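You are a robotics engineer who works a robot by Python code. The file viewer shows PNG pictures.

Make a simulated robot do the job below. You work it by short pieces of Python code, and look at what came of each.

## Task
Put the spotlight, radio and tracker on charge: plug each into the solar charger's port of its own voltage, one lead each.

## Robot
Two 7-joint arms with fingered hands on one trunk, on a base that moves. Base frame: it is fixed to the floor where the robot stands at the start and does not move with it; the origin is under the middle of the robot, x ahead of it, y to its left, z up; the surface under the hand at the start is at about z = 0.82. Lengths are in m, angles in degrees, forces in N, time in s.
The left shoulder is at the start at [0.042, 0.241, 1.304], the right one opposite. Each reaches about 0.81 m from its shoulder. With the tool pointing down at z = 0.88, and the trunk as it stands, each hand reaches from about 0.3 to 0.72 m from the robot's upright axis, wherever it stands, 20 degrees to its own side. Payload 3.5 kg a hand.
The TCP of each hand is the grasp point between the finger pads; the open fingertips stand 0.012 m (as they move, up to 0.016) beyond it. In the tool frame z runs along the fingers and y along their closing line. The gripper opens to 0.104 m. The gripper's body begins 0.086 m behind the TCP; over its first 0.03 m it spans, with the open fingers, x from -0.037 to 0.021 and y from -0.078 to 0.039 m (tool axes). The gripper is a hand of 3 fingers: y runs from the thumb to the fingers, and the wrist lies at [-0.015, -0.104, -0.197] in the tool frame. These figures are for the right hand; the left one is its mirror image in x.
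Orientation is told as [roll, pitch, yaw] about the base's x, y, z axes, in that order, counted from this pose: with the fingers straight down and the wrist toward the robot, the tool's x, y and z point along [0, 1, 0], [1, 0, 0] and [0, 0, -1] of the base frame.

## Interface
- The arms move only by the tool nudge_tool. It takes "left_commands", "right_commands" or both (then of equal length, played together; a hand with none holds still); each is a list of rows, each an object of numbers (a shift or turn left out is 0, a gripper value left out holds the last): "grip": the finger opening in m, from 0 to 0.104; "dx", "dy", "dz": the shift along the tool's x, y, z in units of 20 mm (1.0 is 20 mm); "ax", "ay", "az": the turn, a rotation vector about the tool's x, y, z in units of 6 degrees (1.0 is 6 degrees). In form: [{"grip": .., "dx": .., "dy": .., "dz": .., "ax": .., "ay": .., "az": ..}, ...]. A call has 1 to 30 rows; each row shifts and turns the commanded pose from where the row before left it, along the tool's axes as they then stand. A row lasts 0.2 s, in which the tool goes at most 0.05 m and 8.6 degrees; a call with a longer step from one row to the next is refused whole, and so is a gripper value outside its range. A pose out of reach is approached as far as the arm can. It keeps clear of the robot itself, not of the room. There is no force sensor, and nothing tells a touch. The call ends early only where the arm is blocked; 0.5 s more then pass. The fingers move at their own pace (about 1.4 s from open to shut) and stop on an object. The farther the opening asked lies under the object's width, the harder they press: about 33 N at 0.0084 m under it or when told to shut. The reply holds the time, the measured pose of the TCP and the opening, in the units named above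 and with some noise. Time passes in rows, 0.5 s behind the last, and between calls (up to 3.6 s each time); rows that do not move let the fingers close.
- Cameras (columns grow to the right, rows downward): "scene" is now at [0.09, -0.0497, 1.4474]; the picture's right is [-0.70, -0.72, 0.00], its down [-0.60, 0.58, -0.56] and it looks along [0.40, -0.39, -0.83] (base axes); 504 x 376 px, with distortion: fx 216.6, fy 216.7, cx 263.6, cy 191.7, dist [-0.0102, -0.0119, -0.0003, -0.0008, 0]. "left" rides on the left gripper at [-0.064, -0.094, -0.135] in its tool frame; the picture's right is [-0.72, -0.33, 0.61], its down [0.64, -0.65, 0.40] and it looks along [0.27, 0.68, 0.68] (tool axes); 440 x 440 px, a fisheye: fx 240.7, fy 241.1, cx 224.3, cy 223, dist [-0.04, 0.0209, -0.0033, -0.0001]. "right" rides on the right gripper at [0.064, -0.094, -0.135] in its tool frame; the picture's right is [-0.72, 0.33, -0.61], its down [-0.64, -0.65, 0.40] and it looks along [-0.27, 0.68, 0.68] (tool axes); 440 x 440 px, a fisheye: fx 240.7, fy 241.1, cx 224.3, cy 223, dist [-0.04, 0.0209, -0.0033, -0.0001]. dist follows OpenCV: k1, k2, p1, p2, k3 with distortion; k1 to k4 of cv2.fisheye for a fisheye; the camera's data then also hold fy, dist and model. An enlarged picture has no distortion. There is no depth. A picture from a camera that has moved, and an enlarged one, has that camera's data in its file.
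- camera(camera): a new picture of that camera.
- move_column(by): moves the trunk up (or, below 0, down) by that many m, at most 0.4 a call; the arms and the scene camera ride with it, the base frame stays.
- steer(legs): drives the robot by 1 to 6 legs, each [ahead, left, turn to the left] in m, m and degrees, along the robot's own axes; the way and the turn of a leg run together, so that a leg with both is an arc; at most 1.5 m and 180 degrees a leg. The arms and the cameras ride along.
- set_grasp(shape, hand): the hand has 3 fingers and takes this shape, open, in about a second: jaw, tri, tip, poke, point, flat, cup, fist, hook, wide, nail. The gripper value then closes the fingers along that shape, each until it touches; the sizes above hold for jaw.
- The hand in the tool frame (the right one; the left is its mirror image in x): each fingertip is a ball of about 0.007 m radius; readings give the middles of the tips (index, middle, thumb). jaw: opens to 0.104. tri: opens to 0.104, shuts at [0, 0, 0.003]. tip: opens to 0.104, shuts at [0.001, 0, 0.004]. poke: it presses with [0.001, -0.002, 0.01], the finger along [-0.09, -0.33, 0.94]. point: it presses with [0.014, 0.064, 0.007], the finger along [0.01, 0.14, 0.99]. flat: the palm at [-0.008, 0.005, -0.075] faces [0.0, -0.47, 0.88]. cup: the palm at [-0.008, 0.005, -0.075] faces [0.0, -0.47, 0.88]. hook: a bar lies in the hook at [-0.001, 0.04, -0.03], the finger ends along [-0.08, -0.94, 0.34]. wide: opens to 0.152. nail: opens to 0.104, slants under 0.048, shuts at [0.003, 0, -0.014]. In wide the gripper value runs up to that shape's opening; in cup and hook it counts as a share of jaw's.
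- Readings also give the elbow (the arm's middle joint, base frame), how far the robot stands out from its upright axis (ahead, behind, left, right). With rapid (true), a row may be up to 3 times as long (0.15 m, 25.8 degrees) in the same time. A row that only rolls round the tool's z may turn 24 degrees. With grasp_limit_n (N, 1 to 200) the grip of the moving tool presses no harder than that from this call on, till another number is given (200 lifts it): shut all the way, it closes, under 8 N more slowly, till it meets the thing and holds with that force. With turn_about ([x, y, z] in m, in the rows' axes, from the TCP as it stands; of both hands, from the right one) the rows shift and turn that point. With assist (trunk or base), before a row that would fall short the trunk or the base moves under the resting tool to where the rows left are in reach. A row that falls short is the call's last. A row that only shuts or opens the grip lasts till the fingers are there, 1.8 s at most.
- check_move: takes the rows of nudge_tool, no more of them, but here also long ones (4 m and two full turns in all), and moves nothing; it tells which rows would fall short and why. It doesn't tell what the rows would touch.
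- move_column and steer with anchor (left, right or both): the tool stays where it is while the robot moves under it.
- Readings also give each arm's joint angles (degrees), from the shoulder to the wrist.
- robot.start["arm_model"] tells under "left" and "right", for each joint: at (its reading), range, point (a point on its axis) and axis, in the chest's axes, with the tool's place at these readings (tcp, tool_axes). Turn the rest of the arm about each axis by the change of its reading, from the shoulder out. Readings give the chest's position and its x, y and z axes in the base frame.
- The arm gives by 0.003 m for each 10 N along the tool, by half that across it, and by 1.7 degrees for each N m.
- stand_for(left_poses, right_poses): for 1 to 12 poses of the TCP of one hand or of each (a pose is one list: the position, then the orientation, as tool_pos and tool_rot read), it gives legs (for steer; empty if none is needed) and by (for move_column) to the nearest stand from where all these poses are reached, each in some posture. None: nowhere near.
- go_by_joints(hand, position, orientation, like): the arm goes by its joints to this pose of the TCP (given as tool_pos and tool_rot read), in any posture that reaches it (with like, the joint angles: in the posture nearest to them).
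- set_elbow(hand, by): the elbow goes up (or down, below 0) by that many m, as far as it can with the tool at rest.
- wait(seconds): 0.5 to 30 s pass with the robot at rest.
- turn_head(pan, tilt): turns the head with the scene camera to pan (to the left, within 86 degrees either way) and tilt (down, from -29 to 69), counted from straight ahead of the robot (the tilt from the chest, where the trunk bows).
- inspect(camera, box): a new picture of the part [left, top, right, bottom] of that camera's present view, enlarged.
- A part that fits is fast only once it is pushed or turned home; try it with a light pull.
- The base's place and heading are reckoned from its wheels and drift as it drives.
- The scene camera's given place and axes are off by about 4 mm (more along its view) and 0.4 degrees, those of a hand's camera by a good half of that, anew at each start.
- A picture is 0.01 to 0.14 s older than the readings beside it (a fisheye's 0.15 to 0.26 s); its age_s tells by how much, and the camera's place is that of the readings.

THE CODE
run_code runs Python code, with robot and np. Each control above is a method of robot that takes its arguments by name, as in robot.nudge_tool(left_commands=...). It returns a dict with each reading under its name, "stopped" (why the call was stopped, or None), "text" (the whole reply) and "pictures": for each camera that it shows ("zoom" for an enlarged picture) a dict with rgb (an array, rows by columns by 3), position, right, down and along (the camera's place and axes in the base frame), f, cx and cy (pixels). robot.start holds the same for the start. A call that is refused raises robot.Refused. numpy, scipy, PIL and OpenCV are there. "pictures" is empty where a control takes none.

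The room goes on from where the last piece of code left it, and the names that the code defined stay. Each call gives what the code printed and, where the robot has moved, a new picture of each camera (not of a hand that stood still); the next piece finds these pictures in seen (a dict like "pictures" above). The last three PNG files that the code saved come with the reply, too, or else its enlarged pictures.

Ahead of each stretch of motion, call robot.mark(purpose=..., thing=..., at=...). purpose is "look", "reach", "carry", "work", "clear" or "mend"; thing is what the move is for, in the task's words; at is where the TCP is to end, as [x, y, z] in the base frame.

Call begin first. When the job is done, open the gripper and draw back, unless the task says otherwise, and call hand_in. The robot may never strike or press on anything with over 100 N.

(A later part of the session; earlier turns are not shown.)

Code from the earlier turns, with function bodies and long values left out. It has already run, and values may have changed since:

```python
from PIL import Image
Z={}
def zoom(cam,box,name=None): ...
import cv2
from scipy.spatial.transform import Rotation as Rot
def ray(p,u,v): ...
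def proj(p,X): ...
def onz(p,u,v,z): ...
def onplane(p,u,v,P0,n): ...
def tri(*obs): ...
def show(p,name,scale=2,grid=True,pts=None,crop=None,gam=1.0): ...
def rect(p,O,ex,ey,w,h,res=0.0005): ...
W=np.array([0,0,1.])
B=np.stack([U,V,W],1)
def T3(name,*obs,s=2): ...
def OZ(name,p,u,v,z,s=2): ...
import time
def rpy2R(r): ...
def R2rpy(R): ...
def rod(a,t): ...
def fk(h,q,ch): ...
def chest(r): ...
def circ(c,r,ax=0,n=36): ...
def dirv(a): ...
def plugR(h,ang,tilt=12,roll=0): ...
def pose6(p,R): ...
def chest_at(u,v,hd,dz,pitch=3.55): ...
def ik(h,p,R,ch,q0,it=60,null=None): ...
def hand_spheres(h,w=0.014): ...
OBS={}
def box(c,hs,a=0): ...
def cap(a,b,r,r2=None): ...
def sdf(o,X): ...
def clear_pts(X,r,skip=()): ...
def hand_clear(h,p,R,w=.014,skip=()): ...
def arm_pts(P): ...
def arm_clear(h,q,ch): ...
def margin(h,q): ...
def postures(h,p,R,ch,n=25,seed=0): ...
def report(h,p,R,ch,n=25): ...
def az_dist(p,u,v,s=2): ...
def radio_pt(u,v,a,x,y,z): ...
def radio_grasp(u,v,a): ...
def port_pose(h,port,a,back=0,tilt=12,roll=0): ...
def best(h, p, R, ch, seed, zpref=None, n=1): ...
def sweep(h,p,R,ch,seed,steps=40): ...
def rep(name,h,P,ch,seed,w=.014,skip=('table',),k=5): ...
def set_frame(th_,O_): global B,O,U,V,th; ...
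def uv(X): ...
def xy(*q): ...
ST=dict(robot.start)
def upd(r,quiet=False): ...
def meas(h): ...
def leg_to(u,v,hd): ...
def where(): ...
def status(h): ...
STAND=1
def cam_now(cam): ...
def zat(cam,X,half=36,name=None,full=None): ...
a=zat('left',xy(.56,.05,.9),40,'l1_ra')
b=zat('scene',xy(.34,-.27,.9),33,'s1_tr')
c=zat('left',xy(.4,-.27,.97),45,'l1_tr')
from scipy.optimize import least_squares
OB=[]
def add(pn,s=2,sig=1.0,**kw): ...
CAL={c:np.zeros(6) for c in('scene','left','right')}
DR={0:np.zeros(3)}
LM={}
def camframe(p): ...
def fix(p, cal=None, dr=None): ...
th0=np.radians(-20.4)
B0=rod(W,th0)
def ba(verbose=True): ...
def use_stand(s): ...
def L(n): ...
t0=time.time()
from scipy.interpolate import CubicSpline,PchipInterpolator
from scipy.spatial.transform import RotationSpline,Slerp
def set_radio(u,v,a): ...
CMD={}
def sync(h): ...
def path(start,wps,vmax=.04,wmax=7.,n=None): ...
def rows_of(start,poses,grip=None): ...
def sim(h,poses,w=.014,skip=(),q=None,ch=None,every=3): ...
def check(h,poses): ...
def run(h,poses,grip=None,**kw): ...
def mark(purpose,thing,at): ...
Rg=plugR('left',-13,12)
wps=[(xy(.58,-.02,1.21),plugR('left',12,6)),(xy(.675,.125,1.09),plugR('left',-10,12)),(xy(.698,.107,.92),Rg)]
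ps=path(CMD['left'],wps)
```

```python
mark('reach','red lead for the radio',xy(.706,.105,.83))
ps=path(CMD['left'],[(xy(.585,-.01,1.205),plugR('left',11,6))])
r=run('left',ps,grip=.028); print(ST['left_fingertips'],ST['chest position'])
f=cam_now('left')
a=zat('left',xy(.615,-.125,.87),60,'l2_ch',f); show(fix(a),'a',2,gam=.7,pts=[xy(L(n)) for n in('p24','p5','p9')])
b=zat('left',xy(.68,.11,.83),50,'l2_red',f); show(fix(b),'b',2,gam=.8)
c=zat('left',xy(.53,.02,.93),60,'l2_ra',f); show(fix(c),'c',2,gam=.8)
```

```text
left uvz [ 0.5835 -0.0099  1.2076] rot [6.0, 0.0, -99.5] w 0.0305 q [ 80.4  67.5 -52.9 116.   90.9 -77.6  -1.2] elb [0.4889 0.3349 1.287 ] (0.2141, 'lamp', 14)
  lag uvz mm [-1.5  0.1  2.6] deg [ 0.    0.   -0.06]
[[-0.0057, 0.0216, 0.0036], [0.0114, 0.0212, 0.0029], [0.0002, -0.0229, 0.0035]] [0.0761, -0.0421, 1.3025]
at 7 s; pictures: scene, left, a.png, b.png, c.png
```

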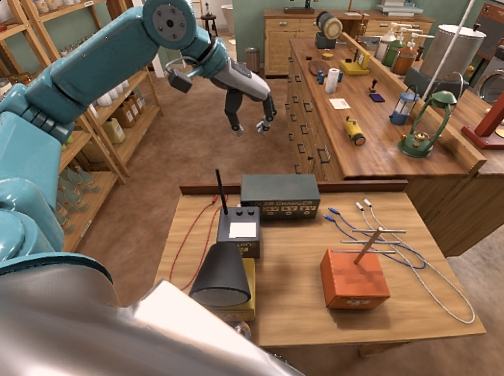

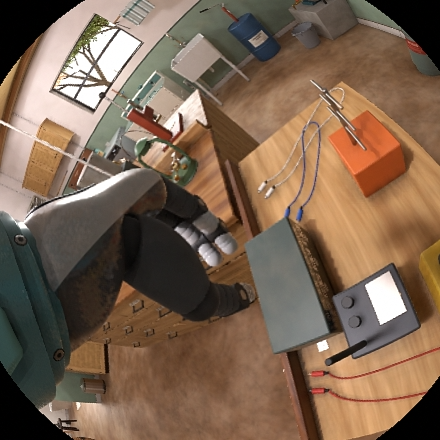

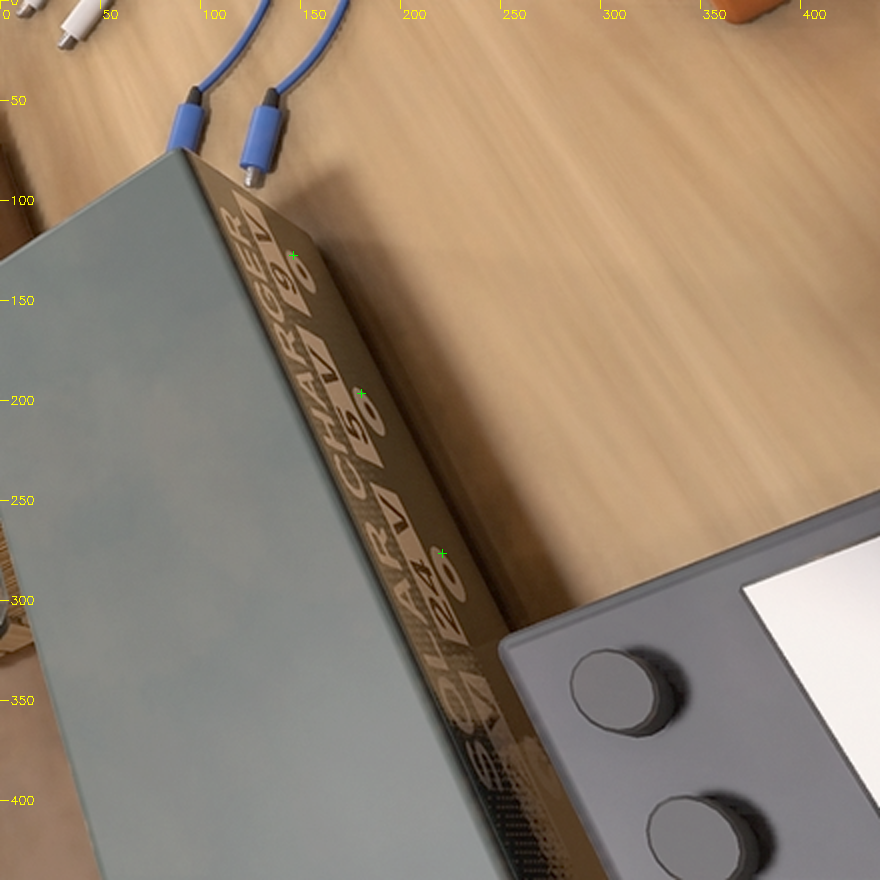

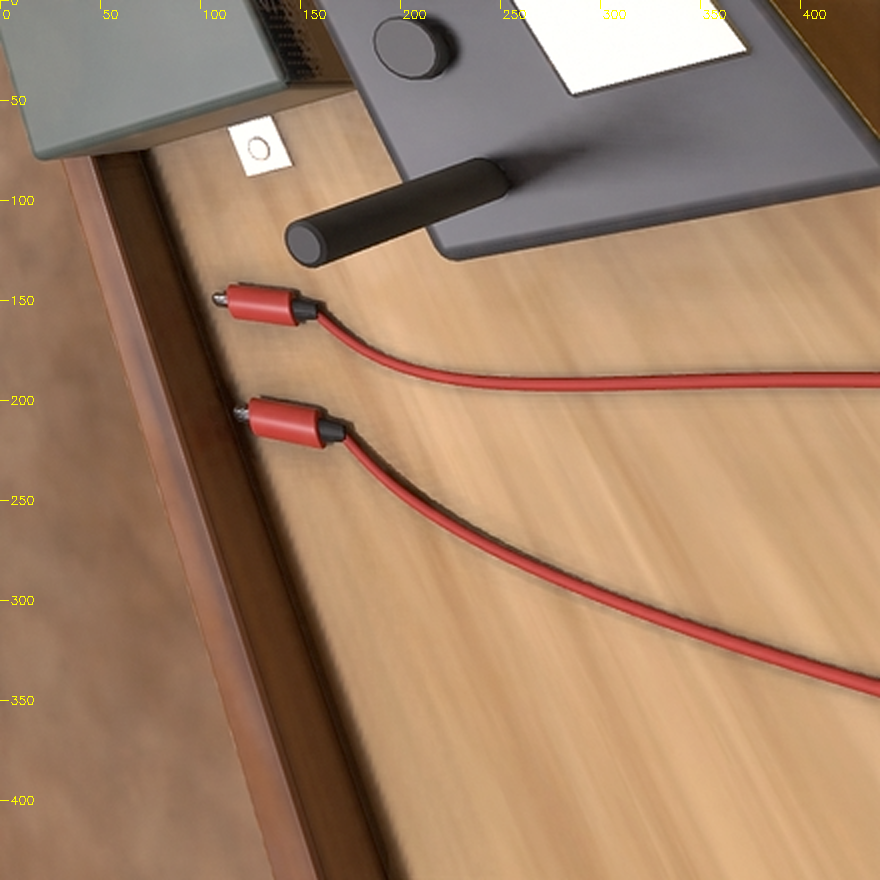

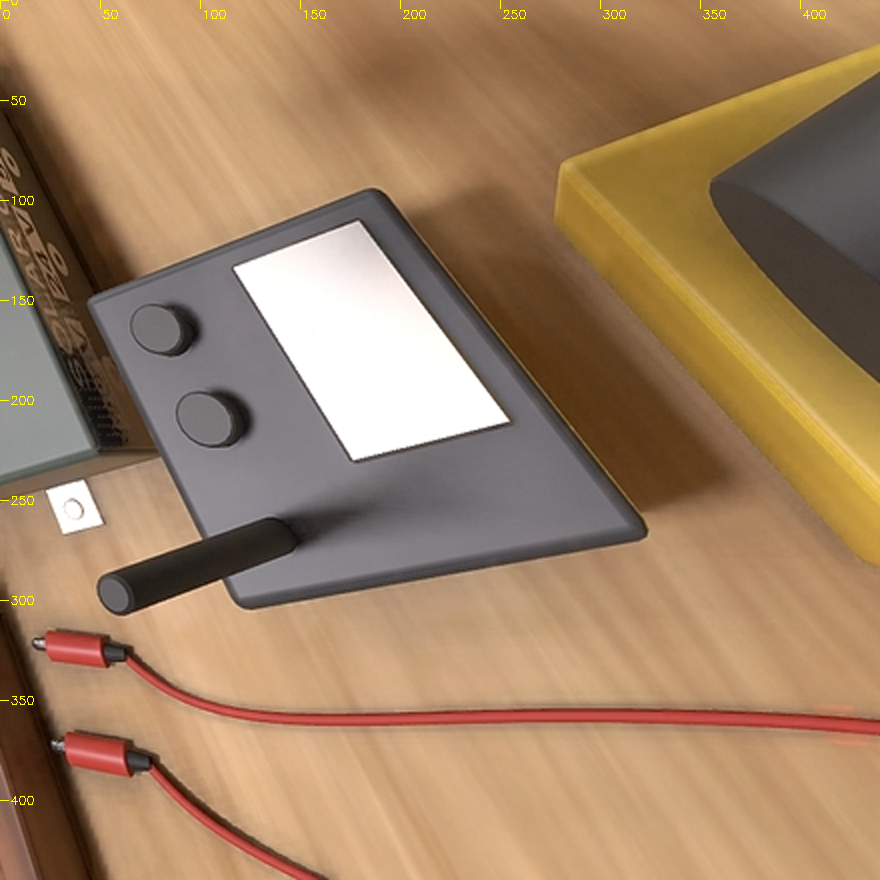

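```python
r=robot.camera(camera='left'); print(r.keys(),r['text'][:1500]); f=r['pictures']['left']; print(f['position'],Z['l2_ch']['position'],f['age_s'])
old=Z['l2_ch']
a=zat('left',xy(.615,-.125,.87),60,'l2_ch',f); show(fix(a),'a',2,gam=.7,pts=[xy(L(n)) for n in('p24','p5','p9')])
print(seen['left']['position'])
```

```text
dict_keys(['stopped', 'text', 'taken', 'pictures']) taken
[ 0.4846 -0.1085  1.3352] [ 0.4846 -0.1085  1.3352] 0.253
[ 0.4846 -0.1085  1.3352]
at 7 s; pictures: a.png
```

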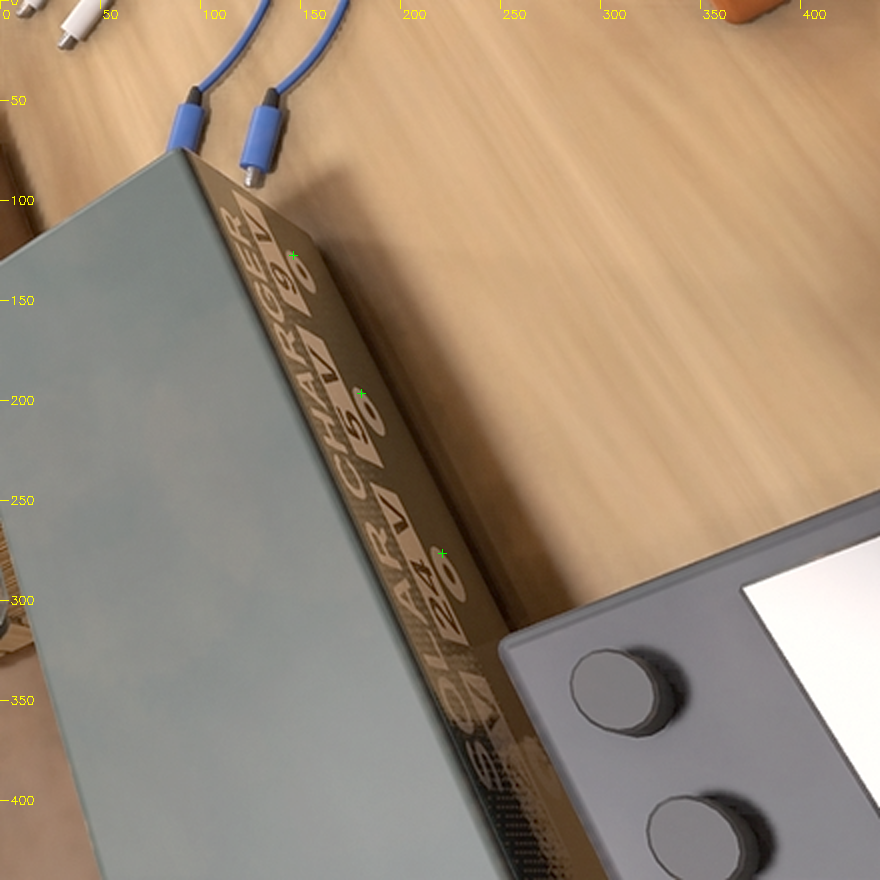

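```python
def lag(h):
    p,R=meas(h); print('  lag uvz mm',((p-CMD[h][0])@B*1000).round(1),'deg',(np.degrees(Rot.from_matrix(R@CMD[h][1].T).as_rotvec())@B).round(2))
r=upd(robot.wait(seconds=.5)); status('left'); lag('left'); print(ST['time_s'],ST['left_fingertips'],ST['chest position'])
f=cam_now('left')
a=zat('left',xy(.615,-.125,.87),60,'l2_ch',f); show(fix(a),'a',2,gam=.7,pts=[xy(L(n)) for n in('p24','p5','p9')])
c=zat('left',xy(.58,.06,.90),60,'l2_ra',f); show(fix(c),'c',2,gam=.8,pts=[xy(L(n)) for n in('wBL','wBR','wFL','wFR','r1','kL','kR')])
```

```text
left uvz [ 0.5837 -0.0098  1.2074] rot [5.9, 0.3, -99.5] w 0.0305 q [ 80.5  67.4 -53.  116.   90.8 -77.8  -1.1] elb [0.4889 0.3349 1.287 ] (0.2141, 'lamp', 14)
  lag uvz mm [-1.3  0.2  2.4] deg [ 0.28  0.16 -0.06]
7.8 [[-0.0057, 0.0216, 0.0036], [0.0114, 0.0212, 0.0029], [0.0002, -0.0229, 0.0035]] [0.0762, -0.042, 1.3025]
at 8 s; pictures: scene, a.png, c.png
```

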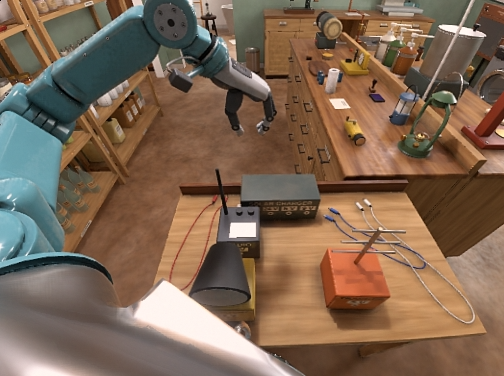

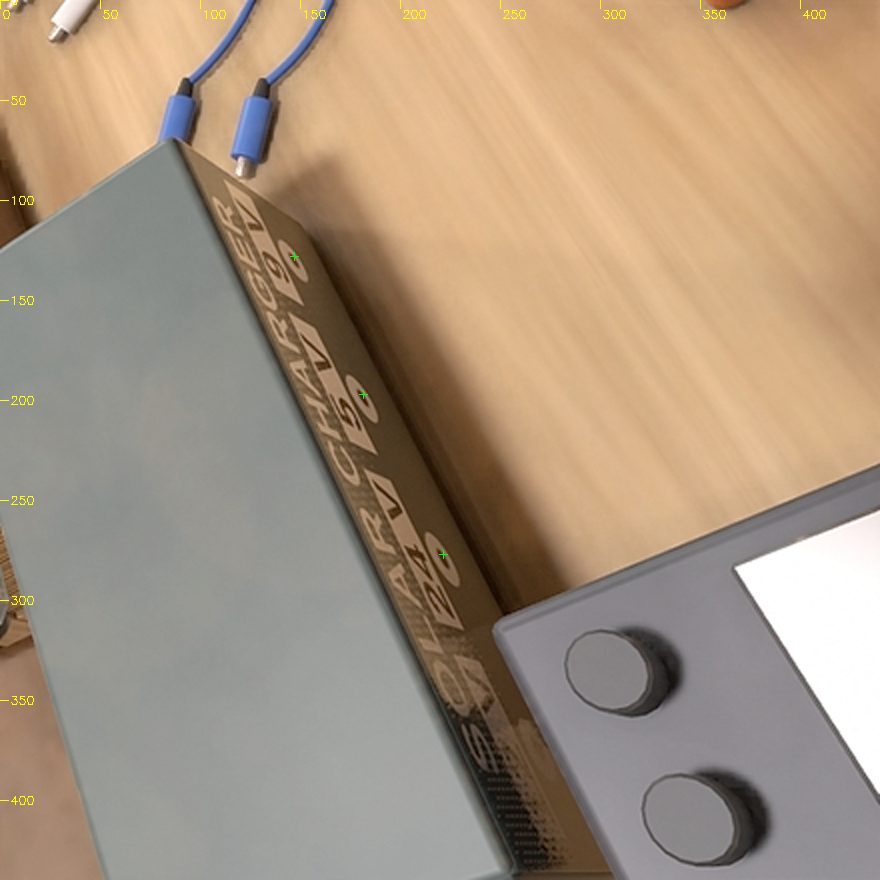

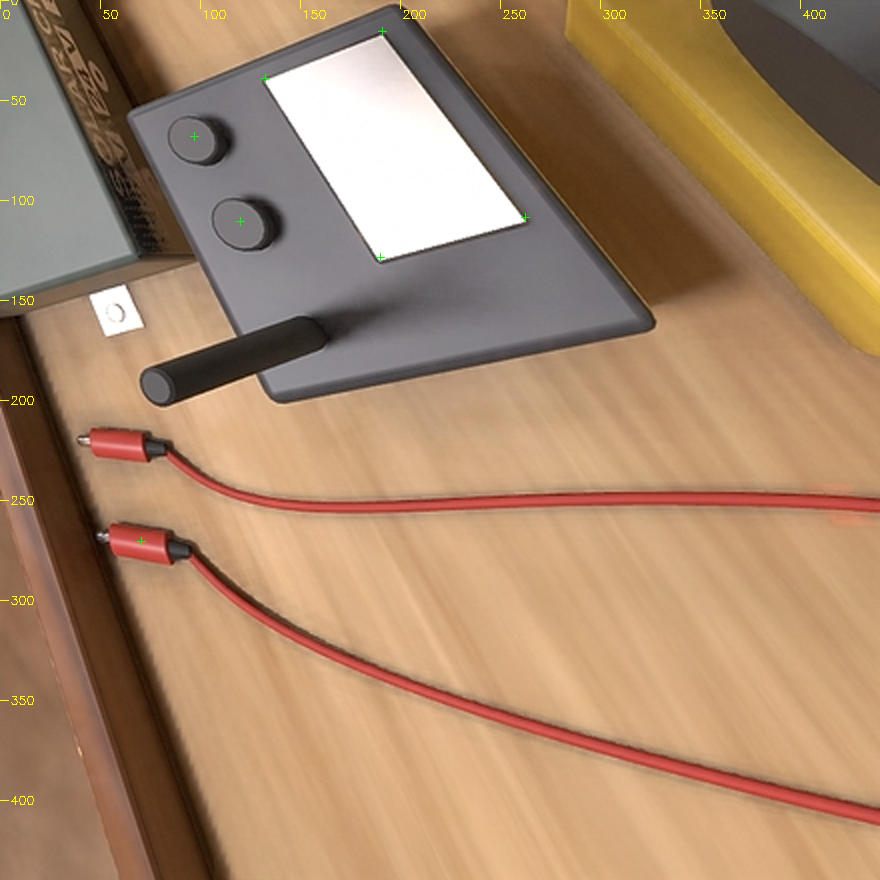

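```python
add('l2_ch',p24=(442,559),p5=(361,399),p9=(293,261),kR=(608,670),wBR=(734,567),b1=(251,129))
add('l2_ra',wBR=(264,79),wFR=(383,35),wFL=(526,220),wBL=(379,261),kL=(239,222),kR=(194,139),r1=(141,543),r2=(119,444))
p,R=meas('left'); tips=np.array(ST['left_fingertips'])@R.T+p
a=zat('scene',p+[0,0,.04],45,'s2_hand'); show(fix(a),'a',2,gam=.7,pts=np.vstack([tips,p]))
CMD['left']=(CMD['left'][0]+B@np.array([-.0014,.00015,.0025]),CMD['left'][1])
def settle(ps,n=2): return list(ps)+[ps[-1]]*n
ps=settle(path(CMD['left'],[(xy(.675,.12,1.09),plugR('left',-10,12)),(xy(.694,.107,.90),Rg)])); sim('left',ps,.03,every=0)
r=run('left',ps,grip=.026); print(ST['left_fingertips'],ST['chest position'])
f=cam_now('left')
b=zat('left',xy(.705,.12,.83),55,'l3_red',f); show(fix(b),'b',2,gam=.8,pts=[xy(L('r1'))])
```

```text
rows 14 worst hand (0.0249, 'charger', 6, 11) arm (0.1251, 'aerial', 1, 11)
left uvz [0.6942 0.1067 0.8992] rot [11.8, 0.0, -123.2] w 0.0272 q [ 46.1  64.1 -61.5  69.4 116.8 -50.9 -92.7] elb [0.469  0.3359 1.1978] (0.1254, 'aerial', 1)
  lag uvz mm [ 0.2 -0.3 -0.8] deg [0.04 0.19 0.24]
[[-0.0061, 0.0193, 0.0045], [0.0115, 0.0203, 0.0042], [0.0002, -0.0198, 0.0019]] [0.077, -0.0421, 1.3056]
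at 11 s; pictures: scene, left, a.png, b.png
```

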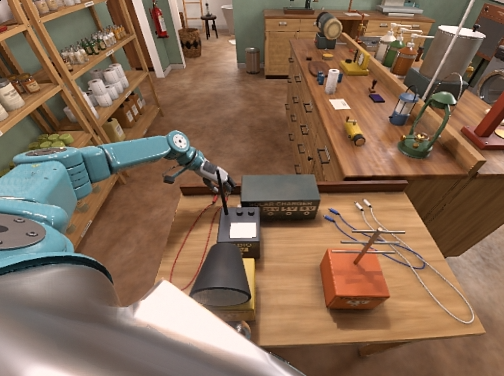

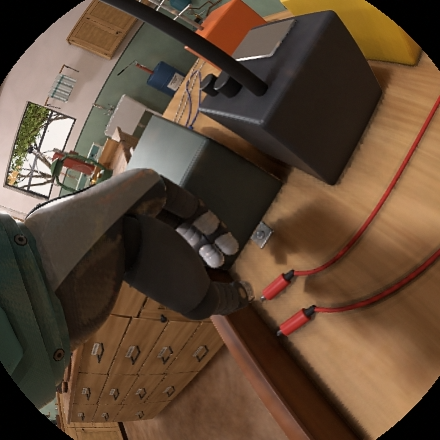

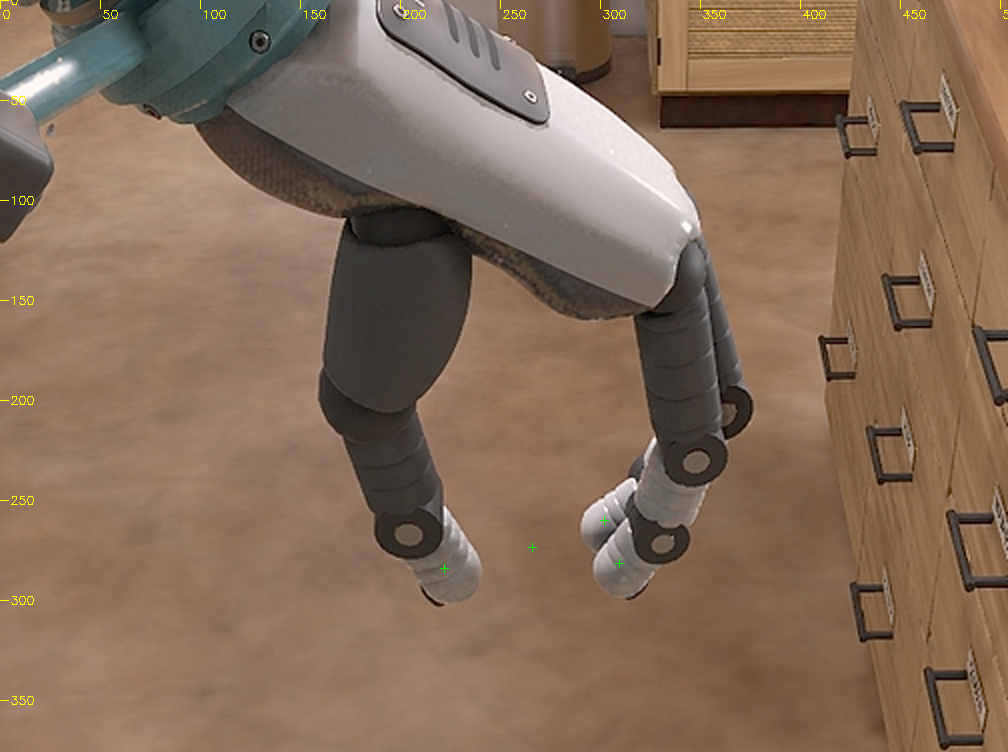

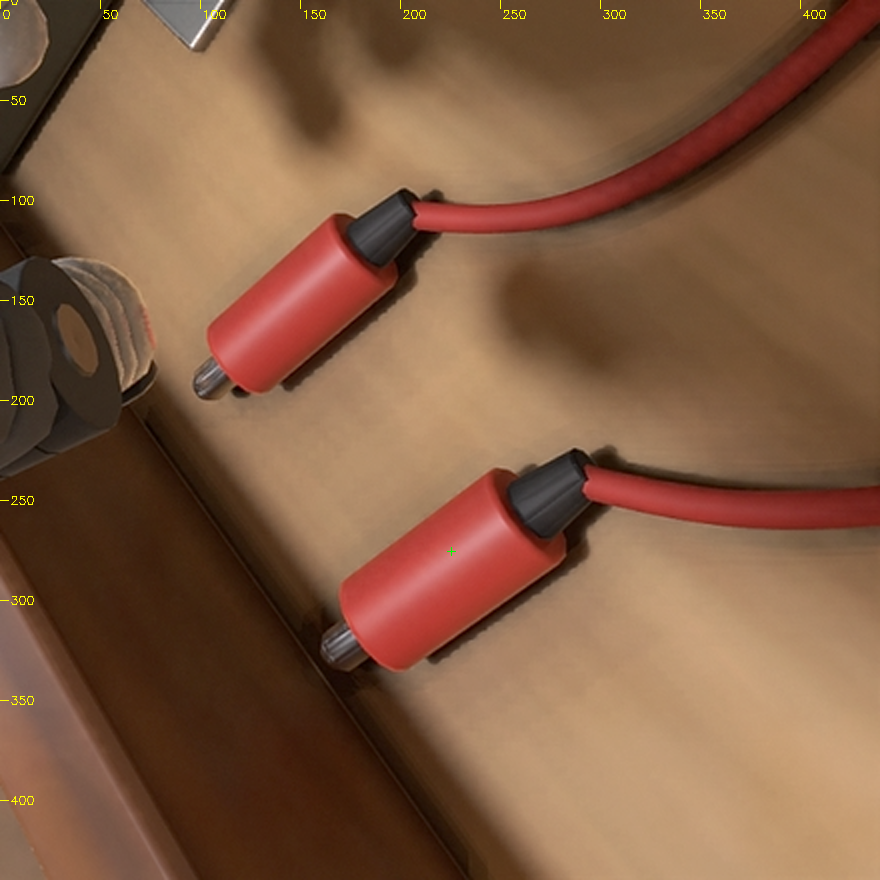

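```python
import inspect as _i
src='''
def fixv(p,c,v,dr):
    q=fix(p,{p['cam']:c},None)
    piv=np.array(p['ST'][p['cam']+'_tool_pos']) if p['cam']!='scene' else q['position']
    n=np.linalg.norm(v[3:]); Rv=rod(v[3:]/n,n) if n>0 else np.eye(3); Rz=rod(W,dr[2])
    q['position']=Rz@(piv+Rv@(q['position']-piv)+v[:3])+np.array([dr[0],dr[1],0])
    for k in('right','down','along'): q[k]=Rz@Rv@q[k]
    return q
'''
exec(src)
VW={}
def ba(verbose=True):
    names=sorted({o[1] for o in OB}); names=[n for n in names if sum(o[1]==n for o in OB)>1]; ob=[o for o in OB if o[1] in names]
    stands=sorted({o[0]['stand'] for o in ob}-{0}); cams=list(CAL)
    for n in names:
        if n not in LM: LM[n]=tri(*[(fix(o[0],dr=DR.get(o[0]['stand'],DR[max(DR)])),o[2],o[3]) for o in ob if o[1]==n])[0]
    G={}
    for o in ob: G.setdefault(id(o[0]),[]).append(o)
    G=list(G.values()); views=sorted({(o[0]['cam'],o[0]['ST']['time_s']) for o in ob})
    ix={}; x0=[]; pr=[]
    def par(k,v,s): ix[k]=np.arange(len(x0),len(x0)+len(v)); x0.extend(v); pr.extend(s)
    for c in cams: par(c,CAL[c],[.004]*3+[.007]*3 if c=='scene' else [.002]*3+[.004]*3)
    for s in stands: par(s,DR.get(s,DR[max(DR)]),[.02,.02,.03])
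    for n in names: par(n,LM[n],[1e3]*3)
    for v in views: par(v,VW.get(v,np.zeros(6)),[.0005]*3+[.001]*3 if v[0]=='scene' else [.0003]*3+[.002]*3)
    x=np.array(x0); pr=np.array(pr)
    def rg(g,x):
        p=g[0][0]; q=fixv(p,x[ix[p['cam']]],x[ix[(p['cam'],p['ST']['time_s'])]],x[ix[p['stand']]] if p['stand'] else np.zeros(3))
        return ((np.atleast_2d(proj(q,[x[ix[o[1]]] for o in g]))-np.array([o[2:4] for o in g]))/np.array([[o[4]] for o in g])).ravel()
    for it in range(6):
        H=np.diag(1/pr**2); gr=x/pr**2; D=[]
        for g in G:
            p=g[0][0]; I=np.unique(np.concatenate([ix[p['cam']],ix[(p['cam'],p['ST']['time_s'])]]+([ix[p['stand']]] if p['stand'] else [])+[ix[o[1]] for o in g]))
            r=rg(g,x); J=np.zeros((len(r),len(I)))
            for j,i in enumerate(I):
                y=x.copy(); y[i]+=1e-6; J[:,j]=(rg(g,y)-r)/1e-6
            e=np.hypot(r[::2],r[1::2]); w=np.repeat(1/np.sqrt(1+(e/1.5)**2),2)
            H[np.ix_(I,I)]+=J.T@(w[:,None]*J); gr[I]+=J.T@(w*r); D+=[(round(float(a),1),o[1],p['cam'],p['ST']['time_s']) for a,o in zip(e,g)]
        x=x-np.linalg.solve(H,gr)
    sd=np.sqrt(np.diag(np.linalg.inv(H)))
    for c in cams: CAL[c]=x[ix[c]]
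    for s in stands: DR[s]=x[ix[s]]
    for n in names: LM[n]=x[ix[n]]; SD[n]=sd[ix[n]]
    for v in views: VW[v]=x[ix[v]]
    if verbose:
        for c in cams: print(c,(CAL[c][:3]*1000).round(1),np.degrees(CAL[c][3:]).round(2),'sd',(sd[ix[c]][:3]*1000).round(1))
        print({k:(v[:2].round(4),round(float(np.degrees(v[2])),2)) for k,v in DR.items()}); print('worst',sorted(D)[::-1][:5])
    use_stand(STAND)
SD={}
def fx(p):
    # corrected picture, in the present base frame
    q=fixv(p,CAL[p['cam']],VW.get((p['cam'],p['ST']['time_s']),np.zeros(6)),DR.get(p['stand'],DR[max(DR)]))
    d=DR.get(STAND,DR[max(DR)]); Ri=rod(W,-d[2]); q['position']=Ri@(q['position']-np.array([d[0],d[1],0]))
    for k in('right','down','along'): q[k]=Ri@q[k]
    return q
PR,PL=.007,.030
def frame_of(d):
    e1=np.cross(W,d); e1/=np.linalg.norm(e1); return e1,np.cross(d,e1)
def ring3(c,d,r,n=40):
    e1,e2=frame_of(d); t=np.linspace(0,2*np.pi,n,endpoint=False)[:,None]; return c+r*(np.cos(t)*e1+np.sin(t)*e2)
def body_pts(c,d,r=None,l=None):
    r=r or PR; l=l or PL
    return np.vstack([ring3(c+d*s*(l/2-a),d,r-b) for s in(1,-1) for a,b in((0,.0008),(.0008,0))])
def hull(p,X): return cv2.convexHull(proj(p,X).astype(np.float32),returnPoints=False)[:,0],proj(p,X)
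def hull_d(p,X,Q):
    i,P=hull(p,X); P=P[i]; E=np.roll(P,-1,0)-P; l=np.linalg.norm(E,axis=1); k=l>1e-6; N=np.stack([E[k,1],-E[k,0]],1)/l[k,None]; P=P[k]
    if ((P.mean(0)-P)*N).sum()>0: N=-N
    return (Q@N.T-(P*N).sum(1)).max(1)
def mask_of(p,col):
    im=cv2.GaussianBlur(p['rgb'],(0,0),.7).astype(float)+1; r,g,b=im[...,0],im[...,1],im[...,2]
    return {'red':(g/r<.56)&(r>60),'blue':(b/r>1.1)&(b/g>1.15)&(b>55),'white':(b/r>.74)&(r>135)}[col]
def contour(p,col,c,d,tol):
    m=mask_of(p,col).astype(np.uint8); m=cv2.resize(m*255,None,fx=2,fy=2,interpolation=cv2.INTER_LINEAR)>127
    cs,_=cv2.findContours(m.astype(np.uint8),cv2.RETR_EXTERNAL,cv2.CHAIN_APPROX_NONE); Q=(np.vstack([k[:,0] for k in cs])+.5)/2-.5
    sc=p['f']/np.linalg.norm(c-p['position']); return Q[np.abs(hull_d(p,body_pts(c,d),Q))<tol*sc][::2],sc
def dvec(a,e=0): return np.cos(np.radians(e))*dirv(a)+np.sin(np.radians(e))*W
def fit_plug(ps,col,c0,a0,free='uvza',e0=0,tol=.003,pri=None):
    x=dict(zip('uvz',uv(c0))); x.update(a=a0,e=e0,r=PR,l=PL); sc=dict(u=1e-3,v=1e-3,z=1e-3,a=2,e=2,r=1e-3,l=1e-3)
    for t in (tol,.0012,.0007):
        Qs=[contour(p,col,xy(x['u'],x['v'],x['z']),dvec(x['a'],x['e']),t) for p in ps]
        def res(y):
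            z=dict(x); z.update({k:x[k]+y[i]*sc[k] for i,k in enumerate(free)}); X=body_pts(xy(z['u'],z['v'],z['z']),dvec(z['a'],z['e']),z['r'],z['l'])
            return np.concatenate([(hull_d(p,X,Q)+.25)/s*1000 for p,(Q,s) in zip(ps,Qs)])
        s=least_squares(res,np.zeros(len(free)),loss='cauchy',f_scale=t*1000/4,diff_step=None,x_scale=1.,jac=lambda y:np.stack([(res(y+.02*e)-res(y-.02*e))/.04 for e in np.eye(len(free))],1))
        x.update({k:x[k]+s.x[i]*sc[k] for i,k in enumerate(free)})
    print('plug',{k:round(float(v),4) for k,v in x.items()},'n',[len(q[0]) for q in Qs],'mad mm',np.median(np.abs(s.fun)).round(2))
    return xy(x['u'],x['v'],x['z']),x['a'],x['e']
def draw(p,name,plugs=(),pts=None,rings=(),scale=2,gam=.8):
    im=cv2.resize((255*(p['rgb']/255.)**gam).astype(np.uint8),None,fx=scale,fy=scale,interpolation=cv2.INTER_CUBIC); T=lambda P:np.round(((np.atleast_2d(P)+.5)*scale-.5)*16).astype(np.int32)
    for c,d in plugs:
        for X in (body_pts(c,d),np.vstack([ring3(c+d*PL/2,d,.00275),ring3(c+d*(PL/2+.0065),d,.00275),ring3(c+d*(PL/2+.008),d,.0015)]),np.vstack([ring3(c-d*PL/2,d,.0047),ring3(c-d*(PL/2+.01),d,.0032)])):
            i,P=hull(p,X); cv2.polylines(im,[T(P[i])],True,(0,255,0),1,cv2.LINE_AA,4)
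    for c,d,r in rings: cv2.polylines(im,[T(proj(p,ring3(c,d,r)))],True,(0,255,255),1,cv2.LINE_AA,4)
    if pts is not None:
        for q in T(proj(p,pts))//16: cv2.drawMarker(im,(int(q[0]),int(q[1])),(255,255,0),cv2.MARKER_CROSS,9,1)
    if name: Image.fromarray(im).save(name+'.png')
    return im
add('l3_red',r2=(302,303),r1=(453,569),sig=1.5)
b=zat('left',xy(.56,.02,.93),60,'l3_ra'); 
ba(); print(L('r1'),L('r2'),SD['r2'])
c2,a2,_=fit_plug([fx(Z[n]) for n in('l3_red','l2_ra','l_red')],'red',xy(L('r2')),-13,'uvzarl')
c1,a1,_=fit_plug([fx(Z[n]) for n in('l3_red','l2_ra','s1_red','r_ch','l1_ch')],'red',xy(L('r1')),-13,'uvzarl')
draw(fx(Z['l3_red']),'a',[(c2,dvec(a2)),(c1,dvec(a1))]); draw(fx(b),'b',pts=[xy(L(n)) for n in('wBL','wBR','wFL','wFR','kL','kR')])
```

```text
scene [-0.7 -1.7 -3.2] [ 0.17 -0.19 -0.38] sd [1.4 1.5 1.5]
left [-0.5 -0.9  0.5] [0.05 0.02 0.1 ] sd [0.9 0.9 1.4]
right [-0.8  0.5  0.3] [ 0.01  0.16 -0.06] sd [1.2 1.1 1.4]
{0: (array([0., 0.]), 0.0), 1: (array([-0.0023,  0.0009]), 0.03)}
worst [(3.0, 'kR', 'right', 0.0), (2.9, 'kR', 'left', 4.7), (2.5, 'kL', 'left', 4.7), (2.4, 'kL', 'right', 0.0), (2.0, 'kL', 'scene', 0.0)]
[0.7173 0.1439 0.8264] [0.7079 0.1036 0.8254] [0.0009 0.0011 0.0019]
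plug {'u': 0.708, 'v': 0.1036, 'z': 0.8257, 'a': -13.3105, 'e': 0.0, 'r': 0.0066, 'l': 0.0301} n [202, 24, 69] mad mm 0.09
plug {'u': 0.7177, 'v': 0.1436, 'z': 0.8269, 'a': -13.3925, 'e': 0.0, 'r': 0.0068, 'l': 0.0301} n [66, 30, 55, 26, 29] mad mm 0.24
at 11 s; pictures: a.png, b.png
```

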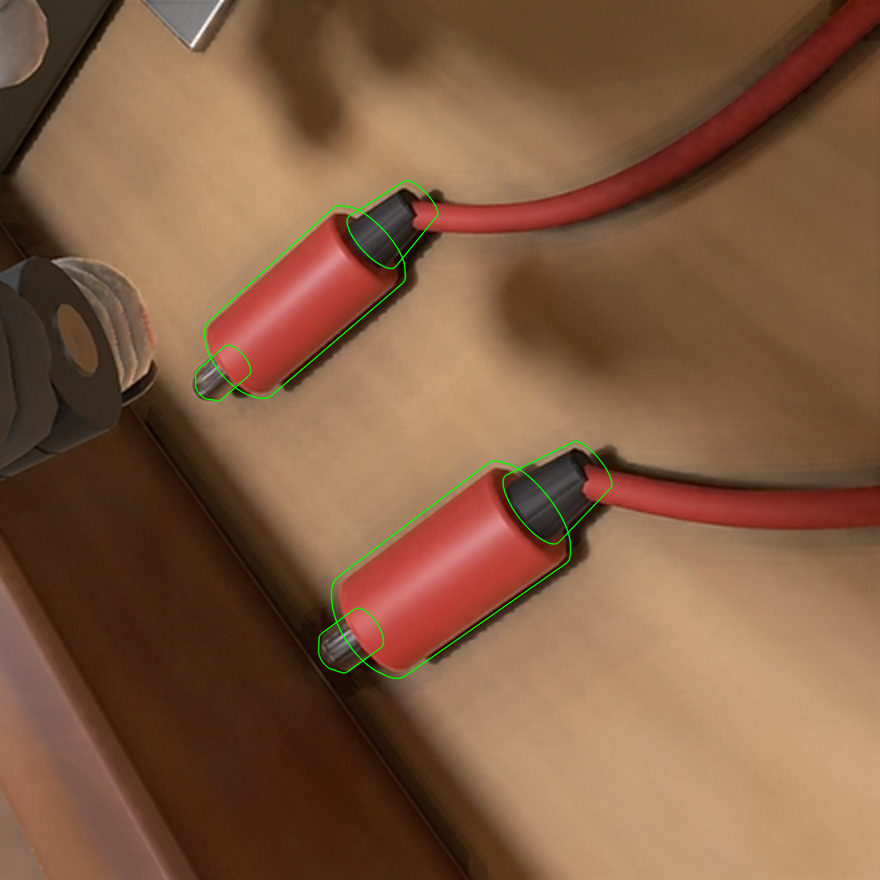

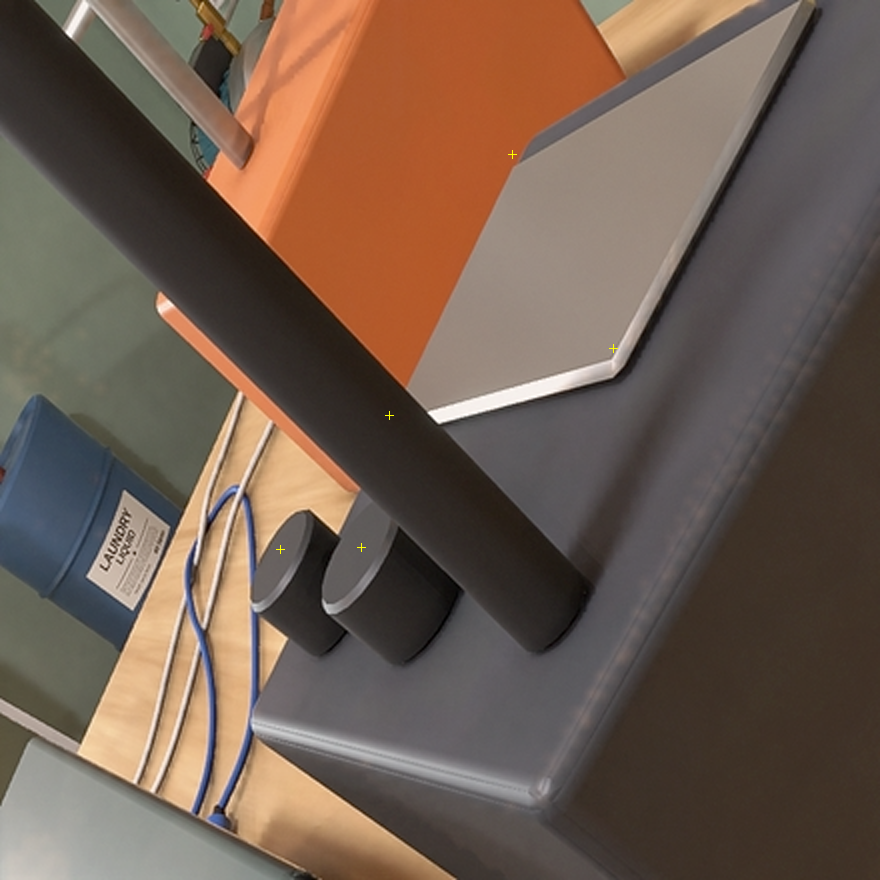

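```python
PR,PL=.0065,.0295; ZT=.820
add('l3_ra',wBL=(613,359),wFR=(517,164),kR=(281,556),sig=2)
ba(False)
c2,a2,_=fit_plug([fx(Z[n]) for n in('l3_red','l2_ra','l_red')],'red',xy(L('r2')),-13,'uvza')
TILT=10
def grasp_pose(h,c,a,z): 
    p=c-dirv(a)*.0065; p[2]=z; return p,plugR(h,a,TILT)
G=grasp_pose('left',c2,a2,.8308)
ps=path(CMD['left'],[(G[0]+W*.03,G[1]),(G[0]+W*.004,G[1])],vmax=.022)+[(G[0]+W*.002,G[1]),G]
sim('left',ps,.024,skip=('table',),every=0)
r=run('left',settle(ps),grip=.024); print(ST['left_fingertips'],ST['chest position'])
def tips(h):
    p,R=meas(h); return np.array(ST[h+'_fingertips'])@R.T+p
print(uv(tips('left')))
b=zat('left',meas('left')[0],37,'l4'); draw(fx(b),'a',[(c2,dvec(a2))],pts=tips('left'),gam=.7)
b=zat('scene',meas('left')[0]+W*.01,32,'s4'); draw(fx(b),'b',[(c2,dvec(a2))],pts=tips('left'),gam=.7)
```

```text
plug {'u': 0.7083, 'v': 0.1035, 'z': 0.8256, 'a': -13.57, 'e': 0.0, 'r': 0.0065, 'l': 0.0295} n [251, 58, 110] mad mm 0.13
rows 7 worst hand (0.0238, 'charger', 6, 2) arm (0.1137, 'aerial', 3, 6)
left uvz [0.703  0.1022 0.8327] rot [10.1, -0.4, -123.7] w 0.0247 q [  44.7   51.3  -59.    47.9  118.4  -55.4 -105.3] elb [0.4715 0.2837 1.1584] (0.1132, 'aerial', 3)
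  lag uvz mm [ 1.  -2.8  1.9] deg [-0.41 -0.    0.3 ]
[[-0.0055, 0.0177, 0.0045], [0.0116, 0.019, 0.0041], [-0.0002, -0.0201, 0.003]] [0.0754, -0.0419, 1.3059]
[[0.6944 0.086  0.8274]
 [0.7104 0.0809 0.8308]
 [0.7079 0.1216 0.8296]]
at 13 s; pictures: scene, left, a.png, b.png
```

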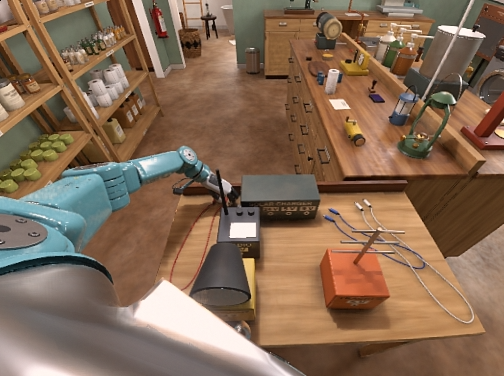

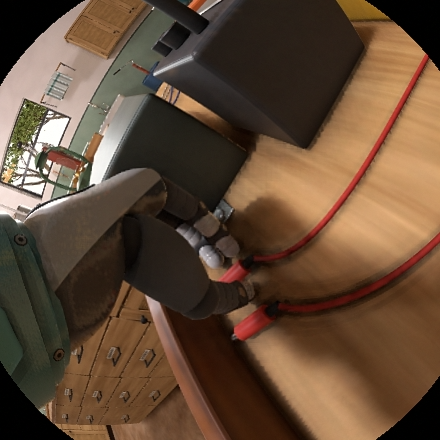

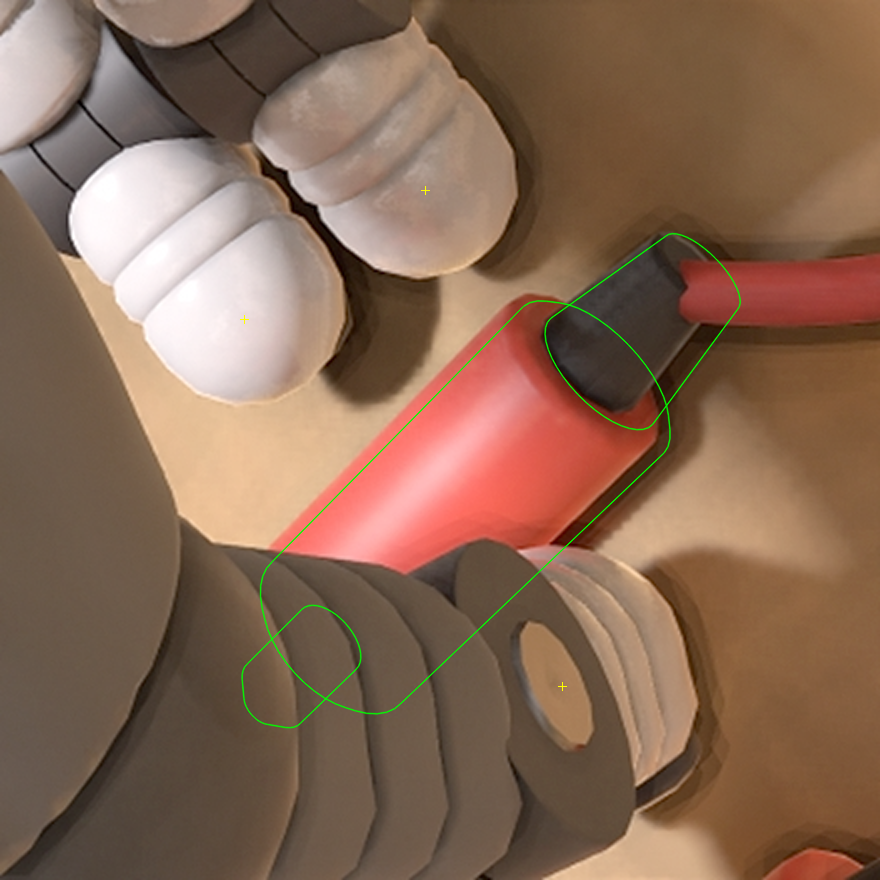

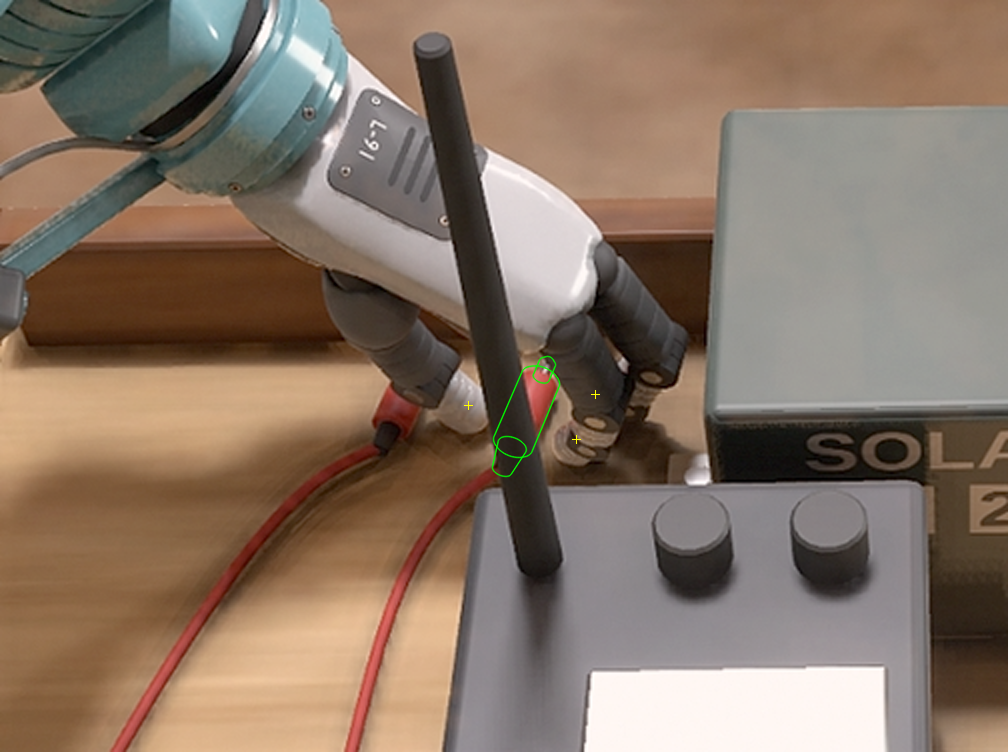

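```python
r=run('left',[CMD['left']],grip=0.0); print(ST['left_fingertips'])
b=zat('left',meas('left')[0],37,'l5'); draw(fx(b),'a',[(c2,dvec(a2))],pts=tips('left'),gam=.7)
mark('carry','red lead for the radio',xy(.594,-.187,.865))
ps=[(G[0]+W*h,G[1]) for h in(.004,.012,.022,.032,.038)]
r=run('left',settle(ps)); print(ST['left_fingertips'])
c=c2+meas('left')[0]-G[0]
b=zat('left',meas('left')[0],37,'l6'); draw(fx(b),'b',[(c,dvec(a2))],pts=tips('left'),gam=.7)
b=zat('scene',meas('left')[0]+W*.01,32,'s6'); draw(fx(b),'c',[(c,dvec(a2))],pts=tips('left'),gam=.7)
```

```text
left uvz [0.702  0.1023 0.8333] rot [10.0, -0.4, -123.8] w 0.0095 q [  44.7   51.3  -59.    48.2  118.3  -55.3 -105.2] elb [0.4714 0.2865 1.1583] (0.1125, 'aerial', 3)
  lag uvz mm [-0.  -2.7  2.5] deg [-0.39  0.09  0.2 ]
[[-0.0027, 0.01, 0.0037], [0.0112, 0.0102, 0.0032], [0.001, -0.0098, 0.0023]]
left uvz [0.7021 0.1045 0.8661] rot [9.9, 0.1, -123.8] w 0.0002 q [ 47.2  57.4 -62.4  57.8 118.3 -54.1 -98.6] elb [0.4717 0.3098 1.1784] (0.1213, 'aerial', 2)
  lag uvz mm [ 0.1 -0.5 -2.7] deg [0.12 0.07 0.2 ]
[[-0.006, -0.0001, 0.0026], [0.0125, 0.0021, 0.0027], [0.0029, 0.0014, 0.0001]]
at 17 s; pictures: scene, left, a.png, b.png, c.png
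```

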